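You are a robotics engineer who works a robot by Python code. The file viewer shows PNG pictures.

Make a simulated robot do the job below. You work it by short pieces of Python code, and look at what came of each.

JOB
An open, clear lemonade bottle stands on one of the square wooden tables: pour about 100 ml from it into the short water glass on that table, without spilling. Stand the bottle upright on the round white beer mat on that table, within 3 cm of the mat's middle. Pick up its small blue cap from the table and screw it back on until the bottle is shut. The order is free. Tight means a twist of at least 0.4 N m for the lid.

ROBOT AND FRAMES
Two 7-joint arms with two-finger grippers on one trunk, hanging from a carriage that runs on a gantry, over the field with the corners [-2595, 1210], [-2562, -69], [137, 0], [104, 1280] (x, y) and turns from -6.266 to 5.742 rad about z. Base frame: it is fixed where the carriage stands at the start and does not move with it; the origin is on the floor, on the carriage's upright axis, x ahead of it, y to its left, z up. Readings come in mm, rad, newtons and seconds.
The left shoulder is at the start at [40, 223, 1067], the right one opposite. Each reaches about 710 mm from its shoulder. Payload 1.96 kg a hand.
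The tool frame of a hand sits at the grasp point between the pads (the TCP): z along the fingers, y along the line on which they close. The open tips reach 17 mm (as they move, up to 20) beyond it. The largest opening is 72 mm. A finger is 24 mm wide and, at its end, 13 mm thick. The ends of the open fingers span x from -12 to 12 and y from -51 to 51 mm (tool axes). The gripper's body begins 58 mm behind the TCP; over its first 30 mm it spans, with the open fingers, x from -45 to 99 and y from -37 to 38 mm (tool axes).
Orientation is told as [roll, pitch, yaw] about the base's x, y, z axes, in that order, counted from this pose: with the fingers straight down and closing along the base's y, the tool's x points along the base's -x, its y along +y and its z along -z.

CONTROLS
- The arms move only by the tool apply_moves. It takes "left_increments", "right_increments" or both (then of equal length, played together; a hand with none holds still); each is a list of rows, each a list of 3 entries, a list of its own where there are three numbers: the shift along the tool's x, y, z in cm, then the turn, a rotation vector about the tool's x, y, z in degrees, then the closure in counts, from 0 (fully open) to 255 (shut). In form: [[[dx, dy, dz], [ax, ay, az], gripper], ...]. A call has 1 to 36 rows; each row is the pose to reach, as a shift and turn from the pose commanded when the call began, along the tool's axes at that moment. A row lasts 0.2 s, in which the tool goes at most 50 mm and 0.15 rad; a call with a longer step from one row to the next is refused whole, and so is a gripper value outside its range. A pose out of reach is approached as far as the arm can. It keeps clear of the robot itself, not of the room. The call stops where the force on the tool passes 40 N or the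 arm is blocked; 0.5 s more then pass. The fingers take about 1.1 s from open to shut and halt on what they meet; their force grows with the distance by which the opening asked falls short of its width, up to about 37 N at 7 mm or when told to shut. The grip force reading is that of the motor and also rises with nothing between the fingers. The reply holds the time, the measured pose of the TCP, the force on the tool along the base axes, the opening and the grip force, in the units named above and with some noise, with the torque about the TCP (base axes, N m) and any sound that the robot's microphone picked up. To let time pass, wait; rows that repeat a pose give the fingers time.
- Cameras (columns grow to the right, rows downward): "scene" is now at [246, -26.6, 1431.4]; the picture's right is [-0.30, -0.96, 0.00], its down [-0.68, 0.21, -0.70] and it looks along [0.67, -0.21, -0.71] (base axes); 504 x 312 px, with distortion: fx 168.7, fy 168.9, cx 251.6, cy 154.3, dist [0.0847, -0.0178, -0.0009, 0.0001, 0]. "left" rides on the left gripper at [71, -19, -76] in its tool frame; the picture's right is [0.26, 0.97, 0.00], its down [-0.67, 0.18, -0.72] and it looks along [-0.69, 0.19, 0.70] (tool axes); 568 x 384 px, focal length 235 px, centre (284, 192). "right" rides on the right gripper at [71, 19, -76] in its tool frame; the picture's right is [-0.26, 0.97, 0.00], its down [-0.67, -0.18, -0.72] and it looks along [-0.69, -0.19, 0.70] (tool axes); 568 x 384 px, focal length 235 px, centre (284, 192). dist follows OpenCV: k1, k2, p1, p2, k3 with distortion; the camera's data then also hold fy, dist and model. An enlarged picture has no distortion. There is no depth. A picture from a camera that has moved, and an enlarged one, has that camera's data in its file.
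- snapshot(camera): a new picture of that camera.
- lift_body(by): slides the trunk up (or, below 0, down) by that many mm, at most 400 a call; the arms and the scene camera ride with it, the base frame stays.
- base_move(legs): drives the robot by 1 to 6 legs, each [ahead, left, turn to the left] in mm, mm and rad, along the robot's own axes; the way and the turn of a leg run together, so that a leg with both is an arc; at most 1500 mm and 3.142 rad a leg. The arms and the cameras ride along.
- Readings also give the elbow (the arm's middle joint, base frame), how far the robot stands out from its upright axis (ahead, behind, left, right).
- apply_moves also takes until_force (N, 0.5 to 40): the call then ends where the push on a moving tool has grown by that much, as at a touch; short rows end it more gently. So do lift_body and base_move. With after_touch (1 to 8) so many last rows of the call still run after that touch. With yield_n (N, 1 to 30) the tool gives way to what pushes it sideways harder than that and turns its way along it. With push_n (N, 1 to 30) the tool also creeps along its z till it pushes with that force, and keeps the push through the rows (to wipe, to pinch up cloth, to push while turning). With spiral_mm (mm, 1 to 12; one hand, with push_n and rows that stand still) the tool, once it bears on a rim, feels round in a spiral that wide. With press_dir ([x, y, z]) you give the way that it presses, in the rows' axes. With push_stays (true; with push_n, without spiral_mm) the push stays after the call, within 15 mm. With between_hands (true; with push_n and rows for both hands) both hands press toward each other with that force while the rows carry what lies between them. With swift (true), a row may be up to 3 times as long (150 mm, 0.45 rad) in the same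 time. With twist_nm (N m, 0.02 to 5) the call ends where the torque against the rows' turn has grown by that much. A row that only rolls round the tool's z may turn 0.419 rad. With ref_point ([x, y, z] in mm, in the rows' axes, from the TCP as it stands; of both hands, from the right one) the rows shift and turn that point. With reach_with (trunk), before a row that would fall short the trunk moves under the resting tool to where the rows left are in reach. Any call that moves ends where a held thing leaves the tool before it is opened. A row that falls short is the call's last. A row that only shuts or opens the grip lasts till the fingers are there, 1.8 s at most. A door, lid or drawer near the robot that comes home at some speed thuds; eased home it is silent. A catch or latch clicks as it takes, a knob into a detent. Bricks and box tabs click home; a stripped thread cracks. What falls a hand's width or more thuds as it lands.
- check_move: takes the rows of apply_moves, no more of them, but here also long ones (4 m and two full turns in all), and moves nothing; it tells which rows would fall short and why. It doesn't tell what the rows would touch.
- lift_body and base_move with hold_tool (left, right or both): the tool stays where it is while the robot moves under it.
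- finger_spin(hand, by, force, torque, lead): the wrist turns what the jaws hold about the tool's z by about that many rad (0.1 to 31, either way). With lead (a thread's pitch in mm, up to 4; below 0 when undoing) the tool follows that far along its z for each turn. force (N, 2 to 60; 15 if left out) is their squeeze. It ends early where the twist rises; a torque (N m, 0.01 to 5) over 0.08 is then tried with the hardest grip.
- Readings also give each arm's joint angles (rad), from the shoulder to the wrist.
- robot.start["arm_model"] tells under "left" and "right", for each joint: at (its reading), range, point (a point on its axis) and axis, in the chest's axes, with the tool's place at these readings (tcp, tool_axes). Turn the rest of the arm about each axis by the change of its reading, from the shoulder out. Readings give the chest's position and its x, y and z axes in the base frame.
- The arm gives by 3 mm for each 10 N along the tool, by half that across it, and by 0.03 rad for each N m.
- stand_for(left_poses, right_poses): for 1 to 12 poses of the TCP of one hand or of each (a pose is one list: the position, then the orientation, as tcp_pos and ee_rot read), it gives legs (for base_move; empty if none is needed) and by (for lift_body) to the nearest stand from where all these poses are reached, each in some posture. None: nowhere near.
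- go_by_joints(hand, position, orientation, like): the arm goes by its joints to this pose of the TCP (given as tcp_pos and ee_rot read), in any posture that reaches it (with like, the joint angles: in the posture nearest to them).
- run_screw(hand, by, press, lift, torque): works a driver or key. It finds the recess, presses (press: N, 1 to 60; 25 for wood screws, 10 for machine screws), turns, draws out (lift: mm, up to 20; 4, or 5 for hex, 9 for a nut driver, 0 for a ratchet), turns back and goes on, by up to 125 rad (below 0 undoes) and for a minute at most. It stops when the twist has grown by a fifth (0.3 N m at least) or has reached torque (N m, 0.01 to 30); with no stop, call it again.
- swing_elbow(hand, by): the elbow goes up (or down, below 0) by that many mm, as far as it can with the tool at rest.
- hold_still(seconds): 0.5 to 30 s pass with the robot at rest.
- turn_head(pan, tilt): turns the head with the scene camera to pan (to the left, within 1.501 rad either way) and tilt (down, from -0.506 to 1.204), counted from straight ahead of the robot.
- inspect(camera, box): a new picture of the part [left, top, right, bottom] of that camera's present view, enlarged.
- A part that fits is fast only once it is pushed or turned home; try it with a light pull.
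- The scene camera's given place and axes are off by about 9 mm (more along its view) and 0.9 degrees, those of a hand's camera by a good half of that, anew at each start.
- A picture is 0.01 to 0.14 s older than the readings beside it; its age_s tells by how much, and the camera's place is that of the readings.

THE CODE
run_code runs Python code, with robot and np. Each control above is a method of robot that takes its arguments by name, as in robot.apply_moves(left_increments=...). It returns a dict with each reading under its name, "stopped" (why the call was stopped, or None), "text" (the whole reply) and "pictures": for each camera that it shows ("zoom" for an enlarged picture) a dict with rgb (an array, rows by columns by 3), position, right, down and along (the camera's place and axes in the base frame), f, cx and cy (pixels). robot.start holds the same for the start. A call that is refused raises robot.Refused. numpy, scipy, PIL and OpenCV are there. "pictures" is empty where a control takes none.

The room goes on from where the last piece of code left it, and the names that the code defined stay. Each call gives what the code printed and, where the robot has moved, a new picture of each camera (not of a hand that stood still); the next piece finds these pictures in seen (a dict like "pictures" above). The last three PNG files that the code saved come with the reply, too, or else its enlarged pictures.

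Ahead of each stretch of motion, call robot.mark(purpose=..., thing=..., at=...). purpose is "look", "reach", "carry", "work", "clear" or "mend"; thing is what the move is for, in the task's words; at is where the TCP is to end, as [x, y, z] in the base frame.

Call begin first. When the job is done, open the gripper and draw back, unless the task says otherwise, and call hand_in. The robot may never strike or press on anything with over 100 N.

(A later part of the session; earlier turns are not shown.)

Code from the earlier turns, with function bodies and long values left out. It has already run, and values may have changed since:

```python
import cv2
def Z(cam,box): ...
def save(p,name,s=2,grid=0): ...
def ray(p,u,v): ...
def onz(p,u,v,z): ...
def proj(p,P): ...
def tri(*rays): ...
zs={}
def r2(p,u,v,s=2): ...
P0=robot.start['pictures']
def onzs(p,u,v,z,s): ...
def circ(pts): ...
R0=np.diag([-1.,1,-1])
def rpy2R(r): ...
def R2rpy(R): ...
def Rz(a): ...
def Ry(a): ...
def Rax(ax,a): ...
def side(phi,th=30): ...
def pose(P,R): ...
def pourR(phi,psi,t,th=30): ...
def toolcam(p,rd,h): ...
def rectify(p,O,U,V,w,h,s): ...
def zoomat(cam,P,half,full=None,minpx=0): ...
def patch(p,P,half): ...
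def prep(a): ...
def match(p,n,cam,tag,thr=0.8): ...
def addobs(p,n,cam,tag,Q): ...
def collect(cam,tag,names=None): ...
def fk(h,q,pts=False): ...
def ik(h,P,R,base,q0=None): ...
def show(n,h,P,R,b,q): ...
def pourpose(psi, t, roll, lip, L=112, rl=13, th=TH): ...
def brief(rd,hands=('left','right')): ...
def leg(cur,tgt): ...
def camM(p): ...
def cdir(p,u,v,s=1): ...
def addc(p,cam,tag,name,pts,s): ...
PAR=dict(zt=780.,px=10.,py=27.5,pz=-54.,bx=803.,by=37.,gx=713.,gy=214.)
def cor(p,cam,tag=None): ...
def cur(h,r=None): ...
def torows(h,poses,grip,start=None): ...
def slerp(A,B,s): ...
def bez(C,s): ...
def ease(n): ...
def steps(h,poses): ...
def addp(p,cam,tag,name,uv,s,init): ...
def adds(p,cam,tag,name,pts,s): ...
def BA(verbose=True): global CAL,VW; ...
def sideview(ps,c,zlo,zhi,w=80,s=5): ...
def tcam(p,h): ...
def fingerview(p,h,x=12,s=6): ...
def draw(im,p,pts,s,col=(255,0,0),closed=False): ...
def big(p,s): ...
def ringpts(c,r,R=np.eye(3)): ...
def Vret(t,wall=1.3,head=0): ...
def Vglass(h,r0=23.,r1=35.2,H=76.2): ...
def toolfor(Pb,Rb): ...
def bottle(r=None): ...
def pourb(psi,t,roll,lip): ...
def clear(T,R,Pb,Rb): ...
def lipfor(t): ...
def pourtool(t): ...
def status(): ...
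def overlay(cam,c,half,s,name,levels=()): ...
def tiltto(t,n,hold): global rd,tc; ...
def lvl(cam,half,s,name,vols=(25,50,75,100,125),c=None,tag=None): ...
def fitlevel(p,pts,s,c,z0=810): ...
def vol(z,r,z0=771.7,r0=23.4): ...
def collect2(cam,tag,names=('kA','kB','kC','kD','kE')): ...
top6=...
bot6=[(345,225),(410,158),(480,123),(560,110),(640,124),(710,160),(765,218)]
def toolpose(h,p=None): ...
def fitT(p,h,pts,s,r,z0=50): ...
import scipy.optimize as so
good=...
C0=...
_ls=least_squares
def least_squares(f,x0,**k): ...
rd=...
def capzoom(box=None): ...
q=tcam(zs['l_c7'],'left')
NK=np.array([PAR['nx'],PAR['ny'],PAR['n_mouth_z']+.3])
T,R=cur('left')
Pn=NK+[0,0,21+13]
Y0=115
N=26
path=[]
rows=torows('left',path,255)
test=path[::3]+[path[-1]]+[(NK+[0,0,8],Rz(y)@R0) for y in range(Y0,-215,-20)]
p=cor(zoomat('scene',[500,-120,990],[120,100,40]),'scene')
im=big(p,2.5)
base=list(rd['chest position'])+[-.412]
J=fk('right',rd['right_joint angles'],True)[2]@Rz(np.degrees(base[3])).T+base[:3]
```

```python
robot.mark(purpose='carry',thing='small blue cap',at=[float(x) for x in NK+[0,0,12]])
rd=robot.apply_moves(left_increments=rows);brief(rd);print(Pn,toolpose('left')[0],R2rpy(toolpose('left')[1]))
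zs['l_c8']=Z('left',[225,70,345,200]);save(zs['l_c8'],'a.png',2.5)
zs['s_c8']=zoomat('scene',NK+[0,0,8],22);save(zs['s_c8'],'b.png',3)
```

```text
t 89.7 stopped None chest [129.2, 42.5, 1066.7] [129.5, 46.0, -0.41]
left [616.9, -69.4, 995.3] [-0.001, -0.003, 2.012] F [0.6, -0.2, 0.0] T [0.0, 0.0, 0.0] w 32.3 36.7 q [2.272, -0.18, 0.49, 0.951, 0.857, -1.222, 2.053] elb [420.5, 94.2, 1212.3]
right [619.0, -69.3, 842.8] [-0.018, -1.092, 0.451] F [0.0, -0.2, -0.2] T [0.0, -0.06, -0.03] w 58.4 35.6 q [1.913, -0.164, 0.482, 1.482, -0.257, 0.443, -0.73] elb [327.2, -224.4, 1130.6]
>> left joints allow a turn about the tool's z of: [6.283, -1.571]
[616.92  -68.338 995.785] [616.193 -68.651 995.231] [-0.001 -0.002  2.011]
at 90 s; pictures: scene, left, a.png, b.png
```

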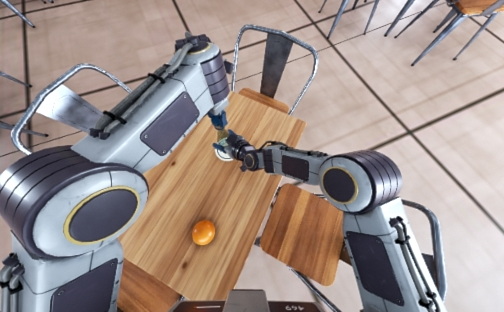

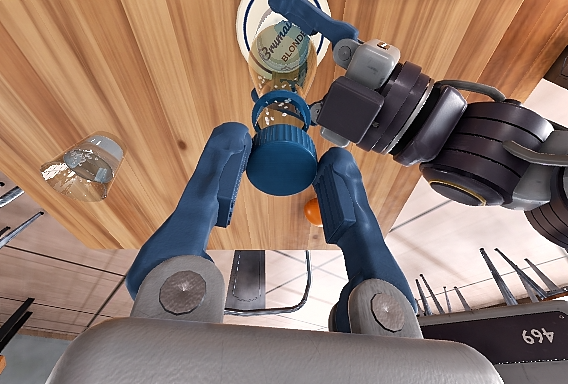

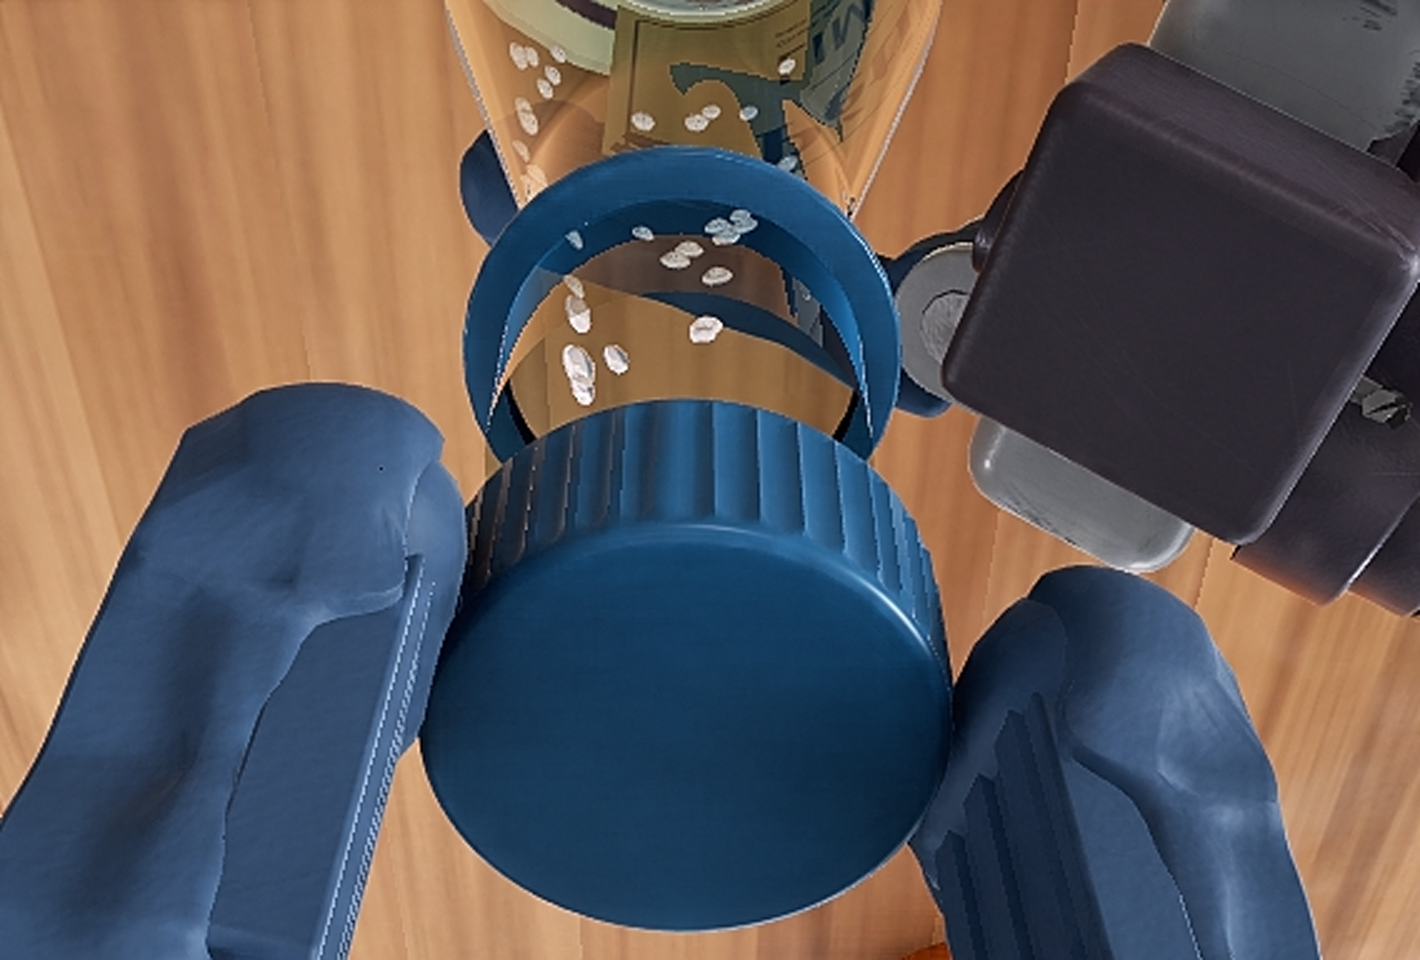

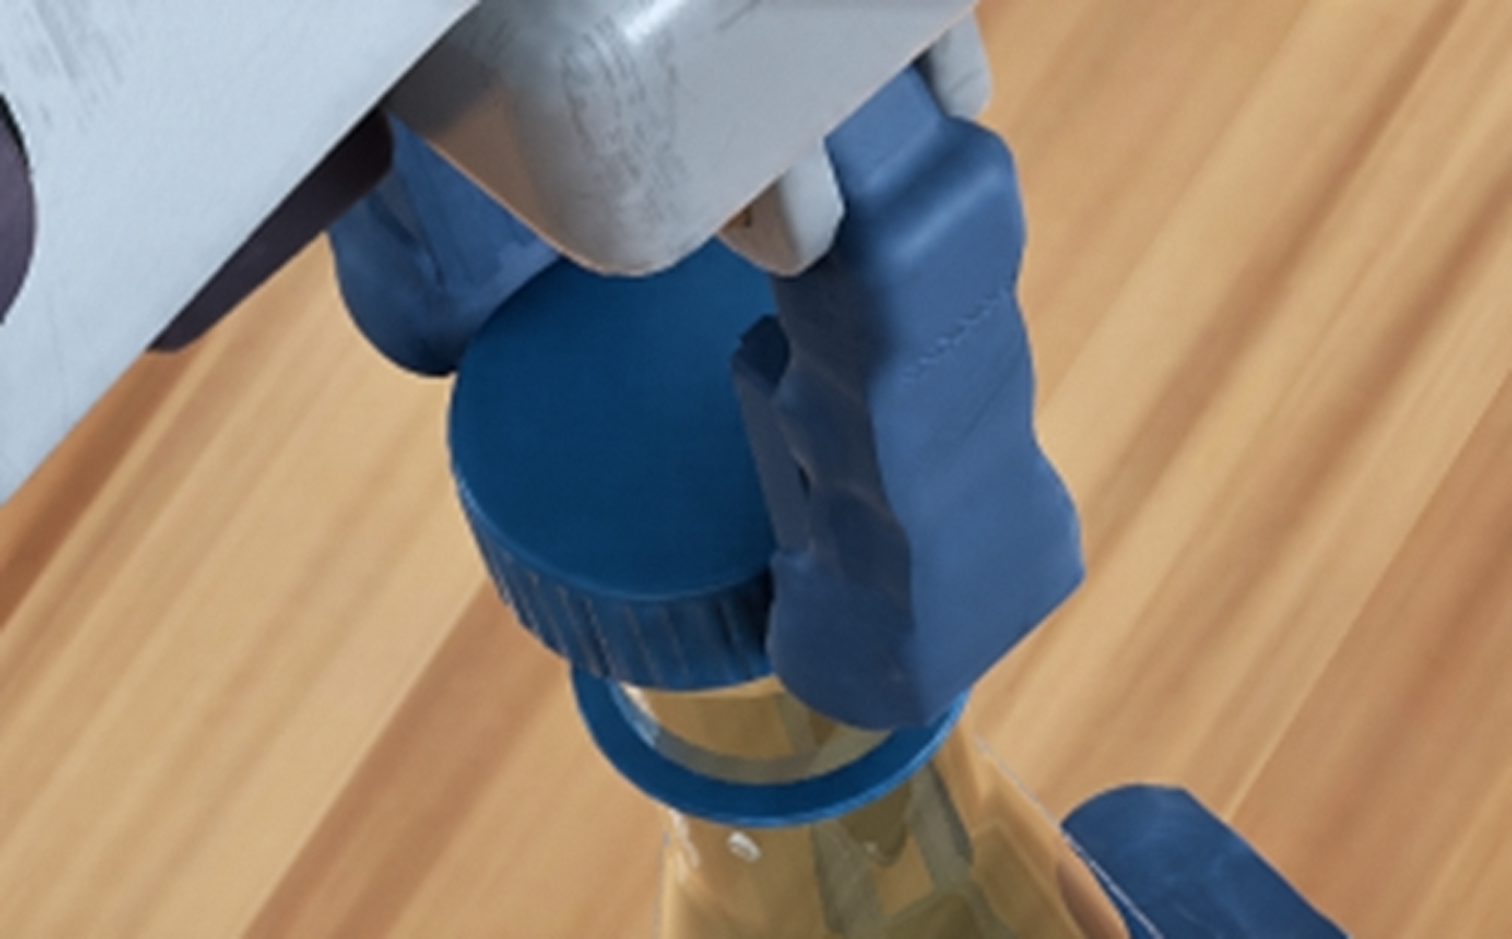

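```python
hc_top=[(420,740),(440,808),(500,875),(590,918),(685,931),(780,917),(870,875),(925,815),(950,745)]
hc_bot=[(510,457),(580,417),(690,399),(790,419),(865,463)]
hr_t=[(497,458),(475,412),(878,445),(895,398)]
hr_b=[(480,268),(530,200),(600,160),(683,145),(770,163),(840,207),(885,272)]
hr_s=[(462,345),(902,345)]
print('captop',fitT(zs['l_c8'],'left',hc_top,2.5,16.1,8),'capbot',fitT(zs['l_c8'],'left',hc_bot,2.5,16.15,20),'ring',fitT(zs['l_c8'],'left',hr_t+hr_b+hr_s,2.5,16.3))
sc_top=[(447,430),(458,368),(495,305),(550,264)]
sc_bot=[(520,620),(575,665),(630,686),(690,691),(750,682)]
sr_b=[(578,715),(610,770),(680,815),(760,829),(850,808),(920,762)]
T,R=toolpose('left');qs=cor(zs['s_c8'],'scene');ql=tcam(zs['l_c8'],'left')
def res(x):
    c=x[:3];n=x[3:6];d=x[6:9];r=list(d/1.*.15)
    def H(pts,C,dz,rad): return [np.linalg.norm(onzs(ql,*a,C[2]+dz,2.5)[:2]-C[:2])-rad for a in pts]
    def S(pts,C,dz,rad):
        W=T+d+R@(C+[0,0,dz]);return [np.linalg.norm(onzs(qs,*a,W[2],3)[:2]-W[:2])-rad for a in pts]
    r+=H(hc_top,c,0,16.0)+H(hc_bot,c,13.2,16.15)+H(hr_t,n,0,16.3)+H(hr_s,n,.8,16.3)+H(hr_b,n,1.6,16.3)
    r+=S(sc_top,c,0,16.0)+S(sc_bot,c,13.2,16.15)+S(sr_b,n,1.6,16.3)
    return r
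o=so.least_squares(res,[0,0,8,0,0,47,0,0,0]);print(o.x,np.round(o.fun,2))
```

```text
captop (array([-2.28 , -0.326,  8.605]), 0.1) capbot (array([-1.643, -0.532, 20.67 ]), 0.02) ring (array([ 1.969, -1.905, 46.761]), 0.09)
[-2.103 -0.348  8.35   1.311 -1.752 47.031 -0.845  1.041 -0.617] [-0.13  0.16 -0.09 -0.01  0.07  0.12  0.06 -0.02 -0.1   0.03 -0.01  0.08
  0.06  0.04 -0.01 -0.05 -0.   -0.14 -0.18 -0.05 -0.1   0.15  0.14  0.05
  0.02 -0.1  -0.06 -0.07  0.05  0.06 -0.03 -0.04  0.15 -0.03 -0.16 -0.08
  0.04  0.08  0.18 -0.03  0.11  0.04  0.04 -0.16 -0.07]
at 90 s; pictures: none, as the robot has not moved
```

```python
rows=[[[.34*a,-.14*a,z/10],[0,0,0],255] for a,z in((.4,2),(.8,4.5),(1,7),(1,8.5))]
rd=robot.apply_moves(left_increments=rows);brief(rd)
zs['l_c9']=Z('left',[225,70,345,200]);zs['s_c9']=zoomat('scene',NK+[0,0,8],22)
q=tcam(zs['l_c9'],'left');im=big(q,2.5)
draw(im,q,ringpts([-2.1,-.35,39.3],16.3),2.5);save(cv2.addWeighted(im,.4,big(q,2.5),.6,0),'a.png',1)
save(zs['s_c9'],'b.png',3)
```

```text
t 91.0 stopped None chest [129.2, 42.5, 1066.7] [129.5, 46.0, -0.41]
left [619.2, -71.4, 986.7] [-0.001, -0.002, 2.009] F [-0.5, -0.4, -0.5] T [-0.02, 0.0, 0.02] w 32.3 36.8 q [2.248, -0.183, 0.489, 0.939, 0.85, -1.208, 2.056] elb [425.3, 91.2, 1205.4]
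right [619.0, -69.3, 842.8] [-0.018, -1.092, 0.451] F [0.2, 1.2, 0.2] T [-0.03, -0.05, 0.02] w 58.4 35.0 q [1.913, -0.164, 0.482, 1.482, -0.257, 0.443, -0.73] elb [327.2, -224.4, 1130.6]
>> left joints allow a turn about the tool's z of: [6.283, -1.571]
at 91 s; pictures: scene, left, a.png, b.png
```

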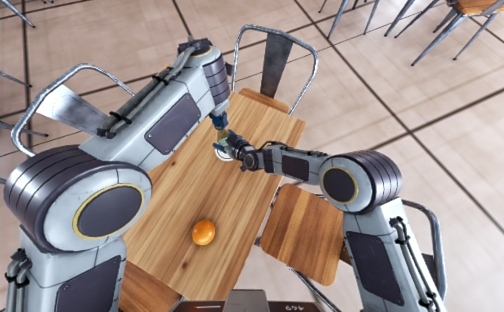

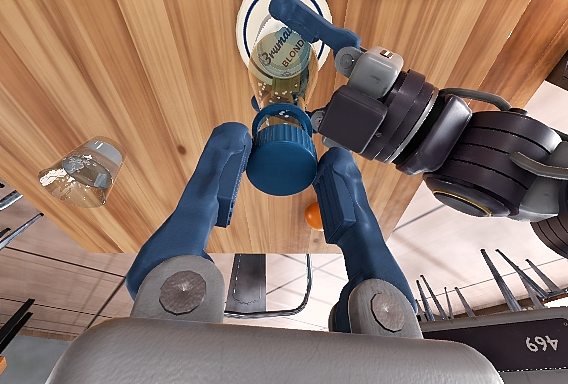

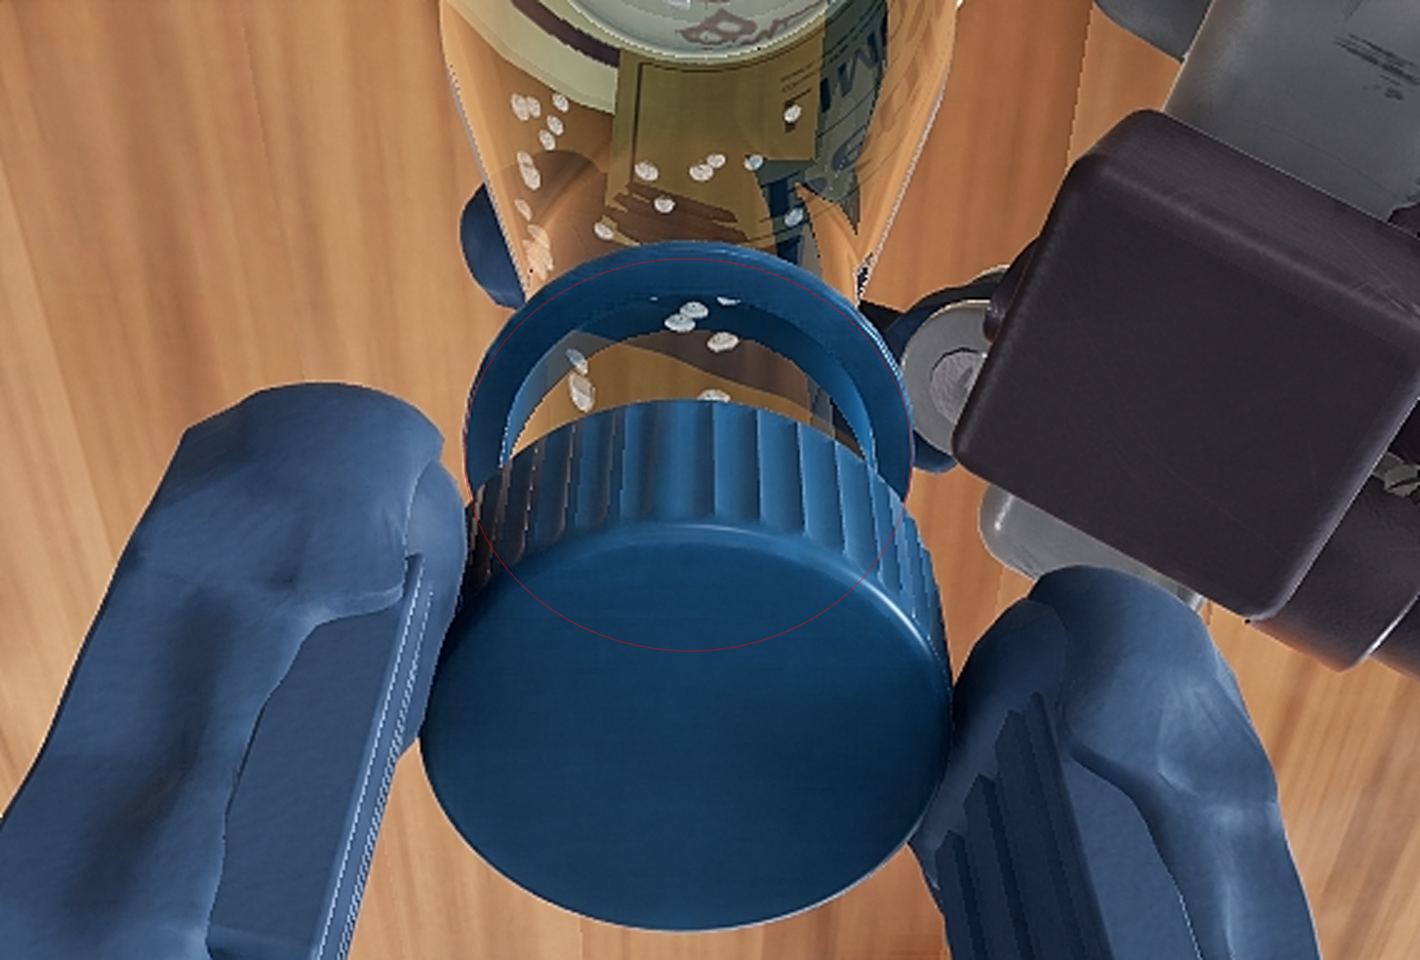

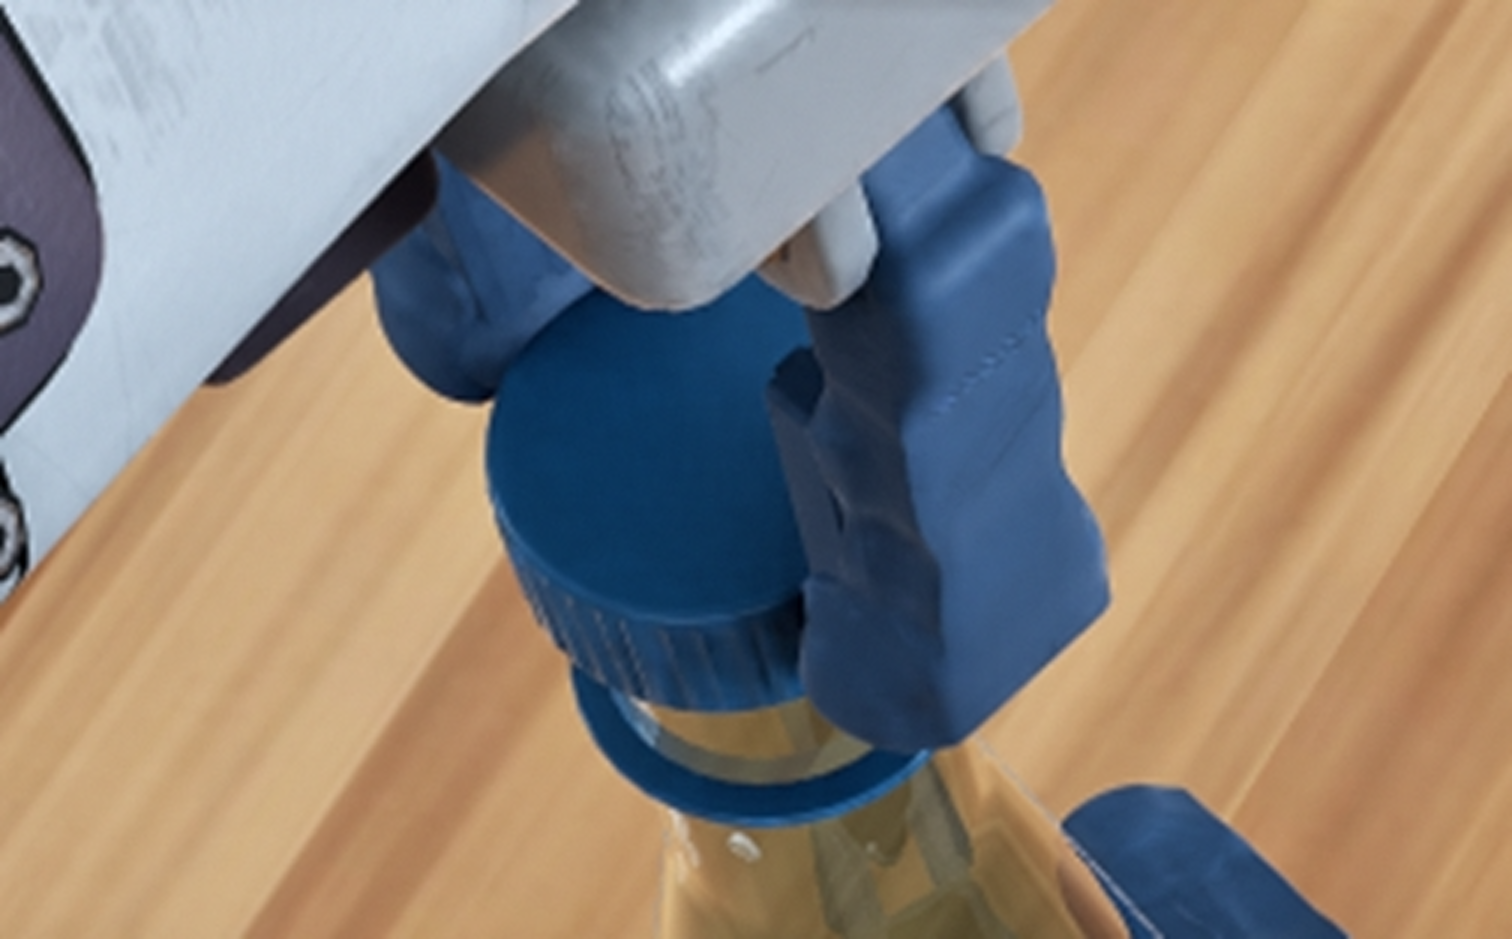

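```python
hr_t=[(470,490),(908,492)];hr_s=[(463,440),(914,440)]
hr_b=[(485,370),(530,303),(600,257),(688,240),(780,259),(850,303),(895,365)]
sc_top=[(486,460),(497,400),(533,336),(588,294)]
sc_bot=[(555,642),(610,686),(665,708),(725,712),(785,701)]
T,R=toolpose('left');qs=cor(zs['s_c9'],'scene');ql=tcam(zs['l_c9'],'left')
o=so.least_squares(res,[0,0,8,0,0,39,0,0,0]);print(o.x,np.abs(o.fun).max())
dx,dy=o.x[3:5]-o.x[:2];print(dx,dy);assert np.hypot(dx,dy)<1.5
rows=[[[float(dx)/10,float(dy)/10,float(z)/10],[0,0,0],255] for z in np.arange(.6,17,.8)]
z0=rd['left_tcp_pos'][2]
rd=robot.apply_moves(left_increments=rows,until_force=4);brief(rd);print(z0-rd['left_tcp_pos'][2])
def looks():
    global hl,hs
    hl=Z('left',[225,70,345,200]);hs=zoomat('scene',NK+[0,0,0],22);save(hl,'a.png',2.5);save(hs,'b.png',2)
looks()
```

```text
[-2.091 -0.332  8.351 -1.506 -0.407 38.767 -0.752  0.87  -1.47 ] 0.33681738372638925
0.5846002626379465 -0.07577837514029434
t 95.2 stopped stopped in row 18 (left hand): the force on the tool changed by as much as was asked; the commanded pose now lies on the row's line, as far along as the tool got chest [129.1, 42.5, 1066.6] [129.5, 46.0, -0.41]
left [618.8, -71.1, 976.7] [-0.001, 0.0, 2.009] F [-0.5, -0.2, 0.6] T [-0.04, -0.02, -0.01] w 32.3 37.0 q [2.229, -0.173, 0.51, 0.953, 0.855, -1.171, 2.059] elb [429.9, 91.6, 1201.2]
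right [618.9, -69.4, 842.7] [-0.02, -1.091, 0.449] F [-0.1, 0.8, -0.6] T [0.02, -0.05, 0.0] w 58.4 34.6 q [1.915, -0.164, 0.482, 1.484, -0.255, 0.443, -0.728] elb [327.2, -224.4, 1130.6]
>> left joints allow a turn about the tool's z of: [6.283, -1.571]
>> stopped in row 18 (left hand): the force on the tool changed by as much as was asked; the commanded pose now lies on the row's line, as far along as the tool got
10.0
at 95 s; pictures: scene, left, a.png, b.png
```

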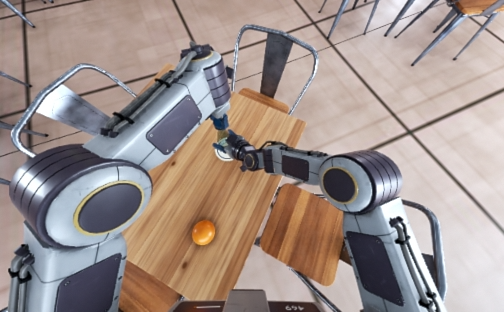

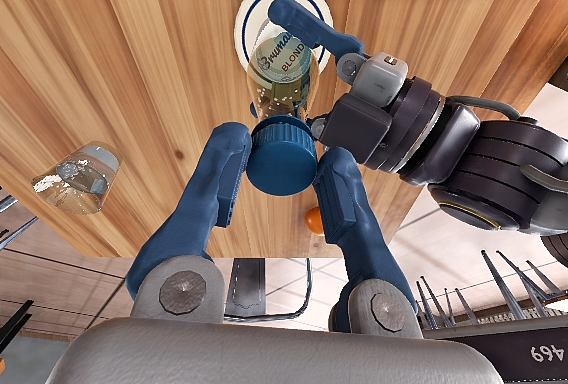

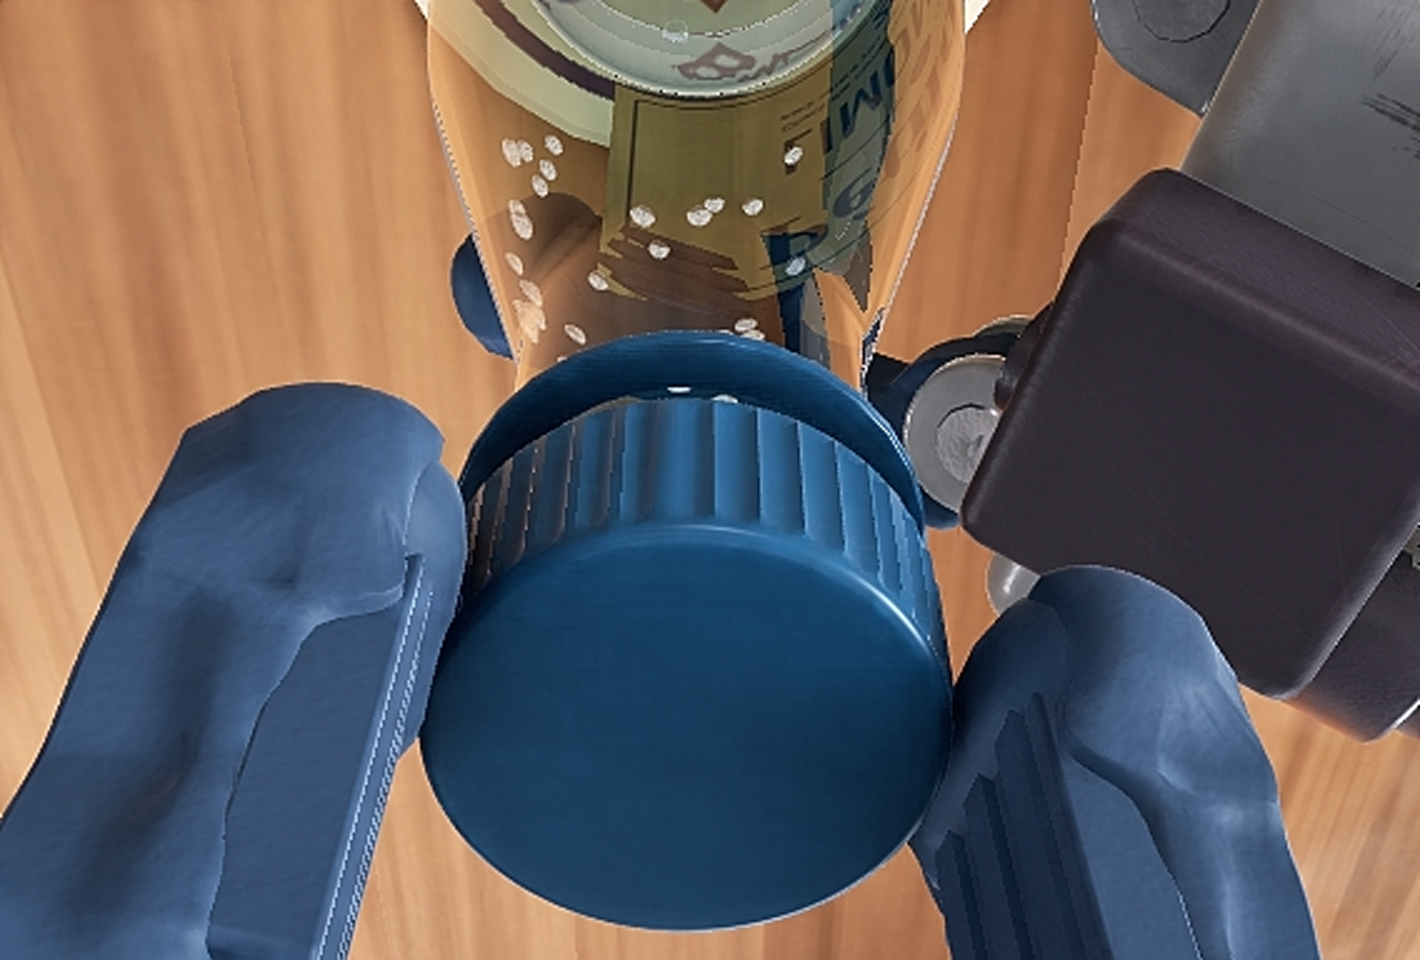

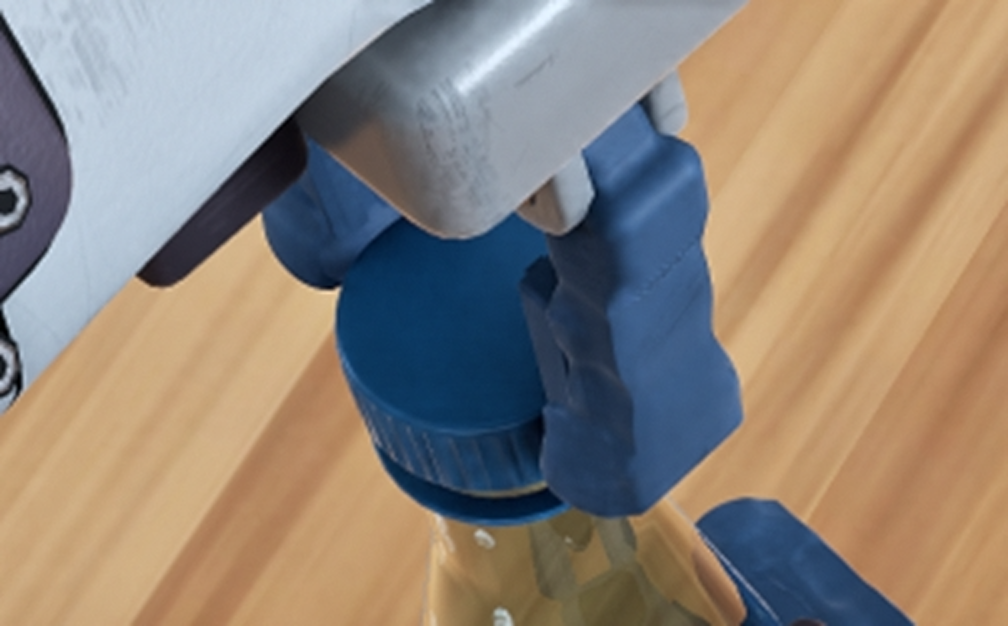

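```python
robot.mark(purpose='work',thing='small blue cap, screw onto the bottle',at=[float(x) for x in NK+[0,0,10]])
angs=[0,0]+list(np.arange(12,241,12))+list(np.arange(245,281,5))
rows=[[[0,0,0],[0,0,float(a)],255] for a in angs]
rd=robot.apply_moves(left_increments=rows,push_n=5,twist_nm=0.3,ref_point=[-2.2,0,14]);brief(rd)
looks()
```

```text
t 101.0 stopped stopped in row 27 (left hand): the torque grew by the amount asked; the commanded pose is now the measured one chest [129.0, 42.6, 1066.6] [129.5, 46.0, -0.41]
left [619.5, -65.7, 973.6] [-0.001, 0.003, -2.429] F [1.2, 1.0, 0.9] T [0.09, 0.01, -0.47] w 32.3 37.0 q [2.241, -0.281, -0.206, 0.956, -0.915, -1.145, -1.059] elb [424.7, 85.3, 1200.4]
right [617.5, -69.2, 842.4] [-0.013, -1.093, 0.455] F [-1.4, -0.3, 0.3] T [0.04, 0.0, 0.46] w 58.4 33.8 q [1.913, -0.161, 0.478, 1.485, -0.265, 0.442, -0.735] elb [326.1, -224.0, 1129.4]
>> left joints allow a turn about the tool's z of: [2.443, -5.934]
>> stopped in row 27 (left hand): the torque grew by the amount asked; the commanded pose is now the measured one
at 101 s; pictures: scene, left, a.png, b.png
```

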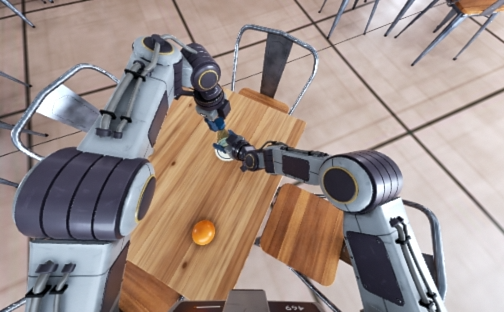

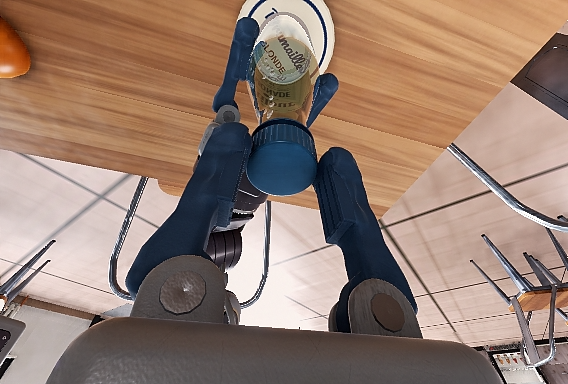

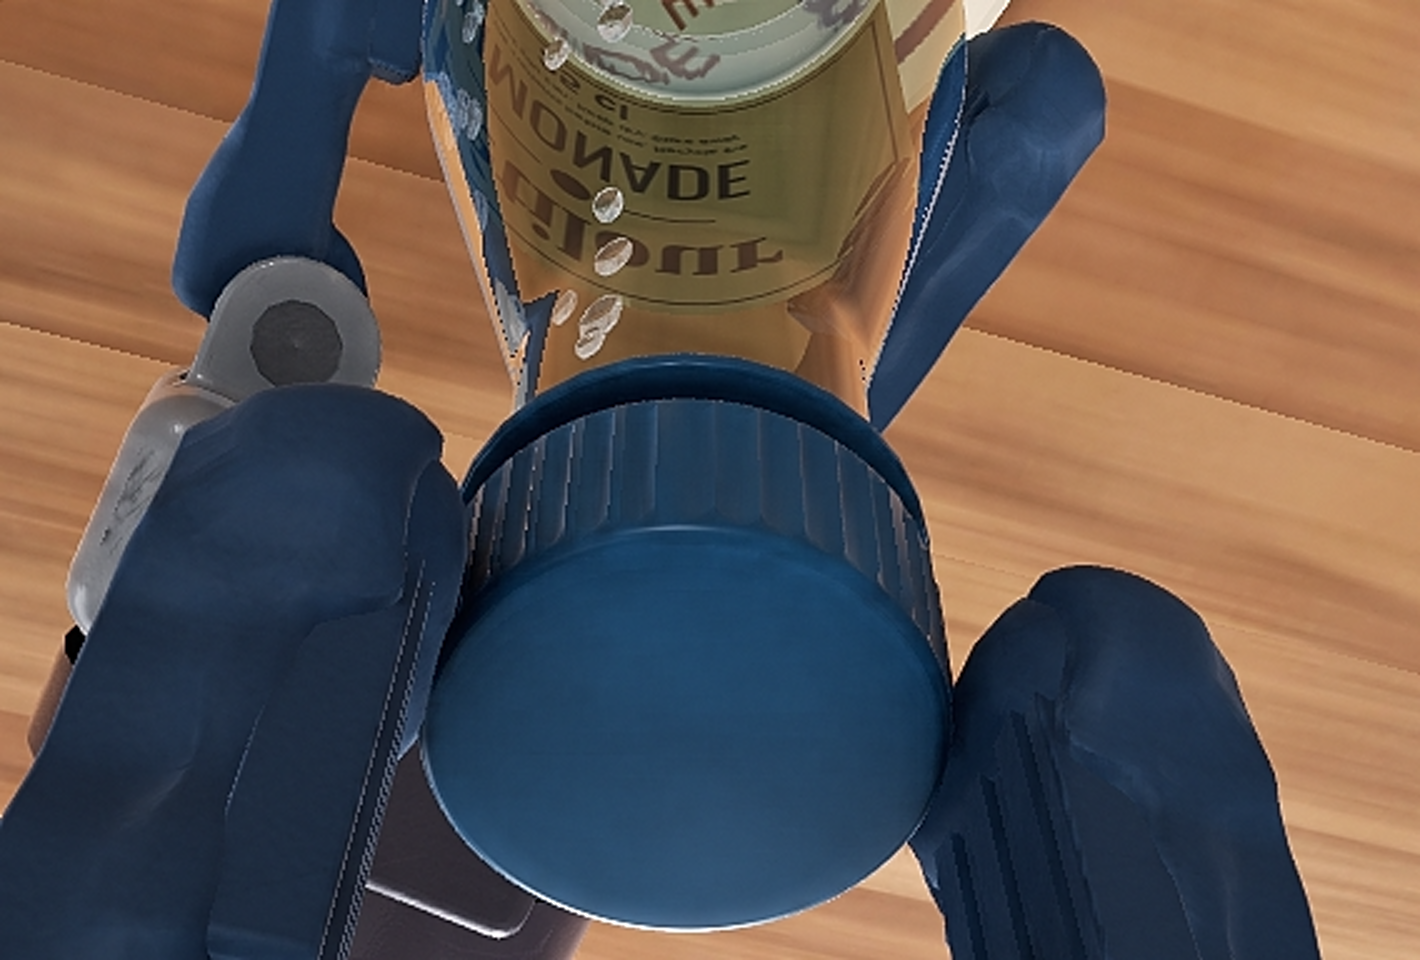

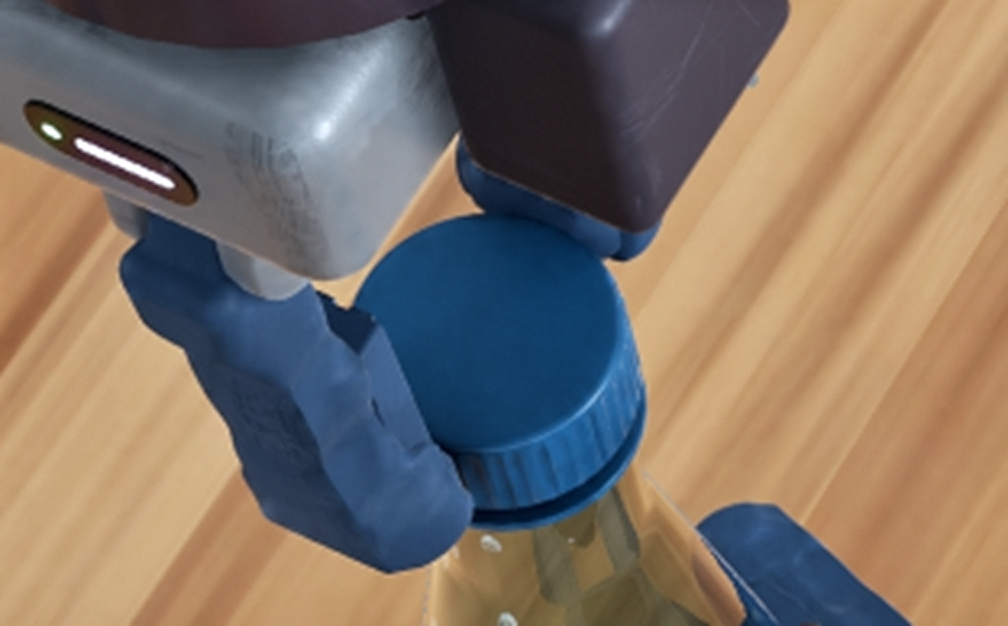

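```python
hl0=hl;hs0=hs
def turn(a,n):
    global rd
    rd=robot.apply_moves(left_increments=[[[0,0,.03*(i+1)/n*a/5],[0,0,a*(i+1)/n],255] for i in range(n)],ref_point=[-2.2,0,14])
    print(rd['stopped'],np.degrees(rd['left_ee_rot'][2]).round(1),rd['left_tcp_pos'],rd['left_wrist_torque'],rd['right_wrist_torque'],rd['left_ft_force'],rd['left_gripper_width'],[l for l in rd['text'].split('\n') if 'sound' in l or 'hear' in l])
turn(5.,4)
for k in range(3):
    if abs(rd['left_wrist_torque'][2])>.58 or rd['stopped']: break
    turn(2.5,2)
looks()
```

```text
None -142.3 [620.6, -68.2, 972.8] [0.06, 0.0, 0.43] [0.08, -0.03, -0.47] [0.1, 0.2, 3.9] 32.3 []
None -144.8 [621.0, -68.2, 972.7] [0.03, 0.04, 0.55] [0.0, 0.02, -0.5] [1.6, 0.6, 3.6] 32.3 []
None -147.4 [620.8, -68.1, 972.8] [-0.01, -0.07, 0.59] [-0.03, -0.07, -0.58] [2.2, 0.7, 0.5] 32.3 []
at 104 s; pictures: scene, left, a.png, b.png
```

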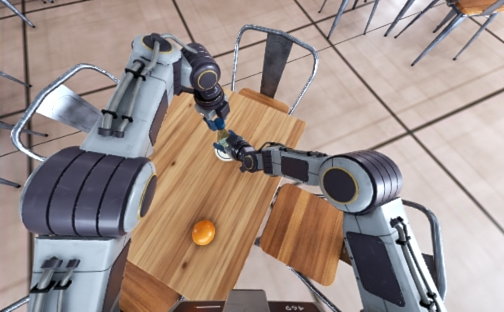

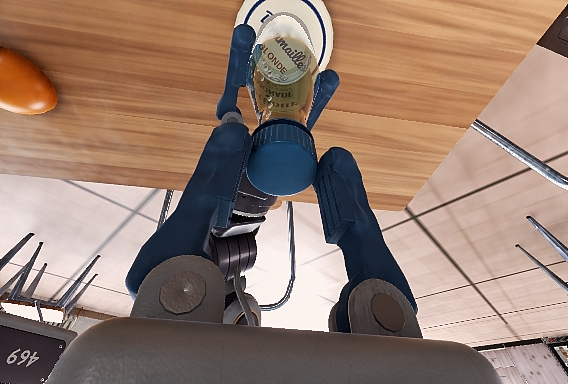

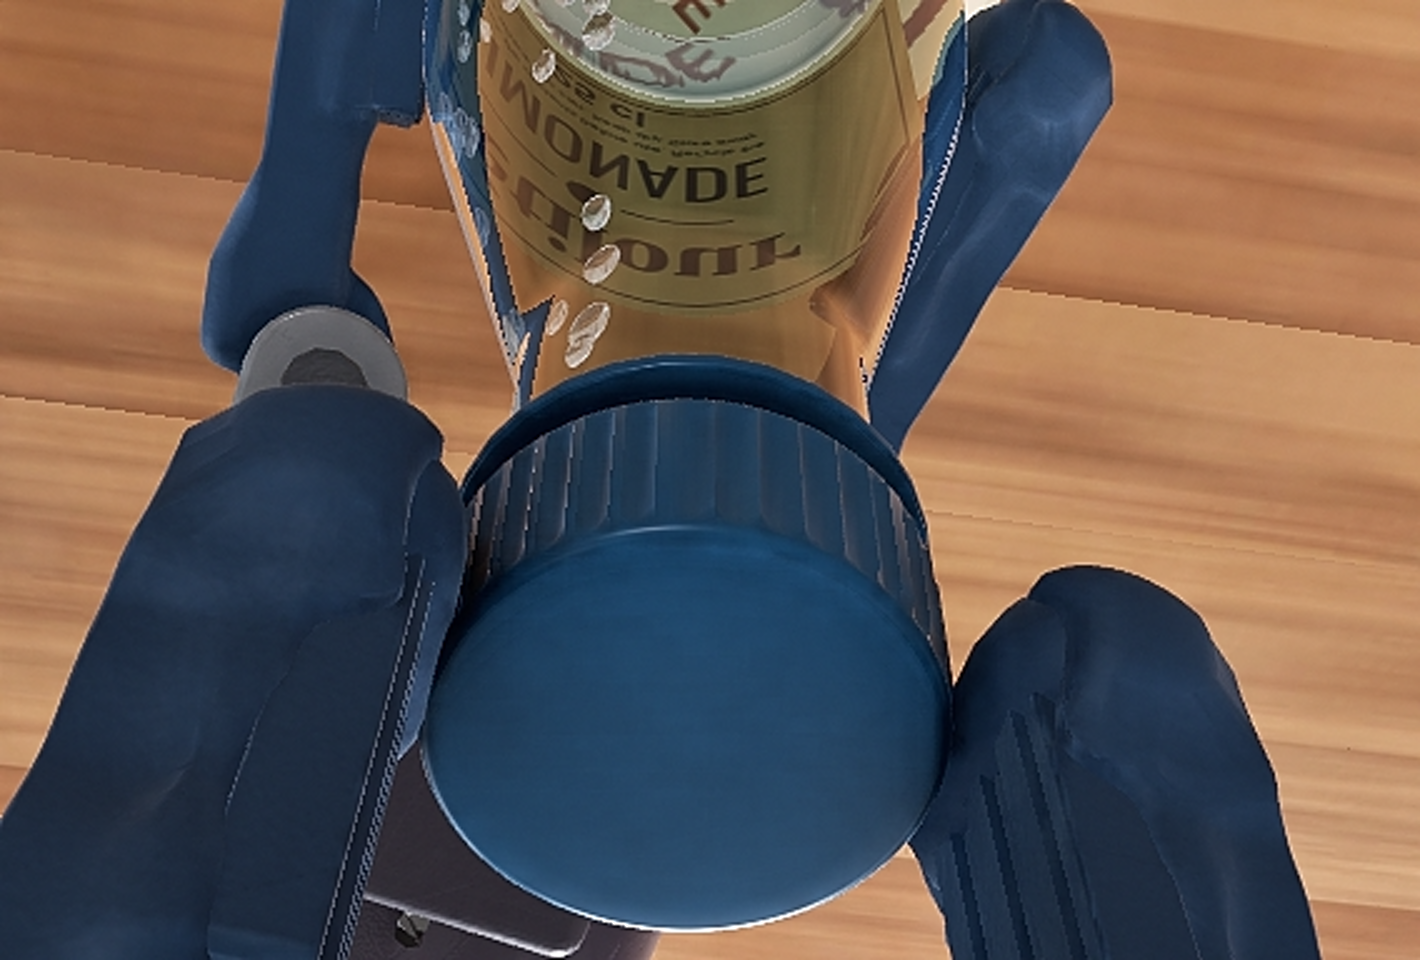

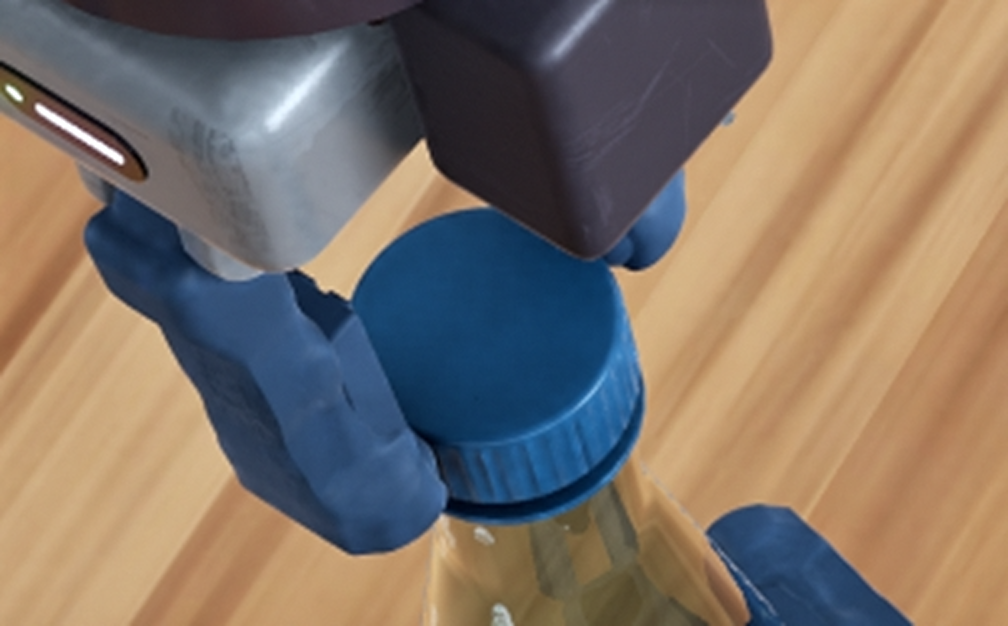

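```python
T,R=cur('left');Pe=T+[-45,95,100]
robot.mark(purpose='clear',thing='small blue cap',at=[float(x) for x in Pe])
path=[(T,R)]+[(bez([T,T+[0,0,85],Pe],s),R) for s in ease(9)]
rows=torows('left',path,70)
ck=robot.check_move(left_increments=rows);print(ck['text']);assert 'every row' in ck['text']
rd=robot.apply_moves(left_increments=rows);brief(rd)
p=cor(zoomat('scene',NK+[0,0,-4],22),'scene');im=big(p,3)
c=np.array([PAR['nx'],PAR['ny'],PAR['n_ringt_z']])
draw(im,p,ringpts(c-[0,0,1.5],16.3),3);draw(im,p,ringpts(c+[0,0,16],16.1),3);save(cv2.addWeighted(im,.4,big(p,3),.6,0),'a.png',1)
```

```text
every row is in reach
t 107.1 stopped None chest [129.1, 43.1, 1066.4] [129.5, 46.0, -0.41]
left [573.7, 28.9, 1074.0] [0.0, -0.002, -2.581] F [-0.4, -0.9, -0.2] T [0.0, 0.01, 0.0] w 52.3 0.0 q [2.683, -0.267, -0.37, 1.388, -1.168, -1.143, -1.272] elb [358.0, 123.9, 1287.5]
right [618.1, -70.0, 843.5] [-0.017, -1.09, 0.44] F [-0.5, -0.2, -0.2] T [0.01, 0.1, -0.01] w 57.3 32.0 q [1.915, -0.164, 0.487, 1.489, -0.243, 0.452, -0.721] elb [322.9, -223.7, 1128.4]
>> left joints allow a turn about the tool's z of: [1.92, -5.934]
at 107 s; pictures: scene, left, a.png
```

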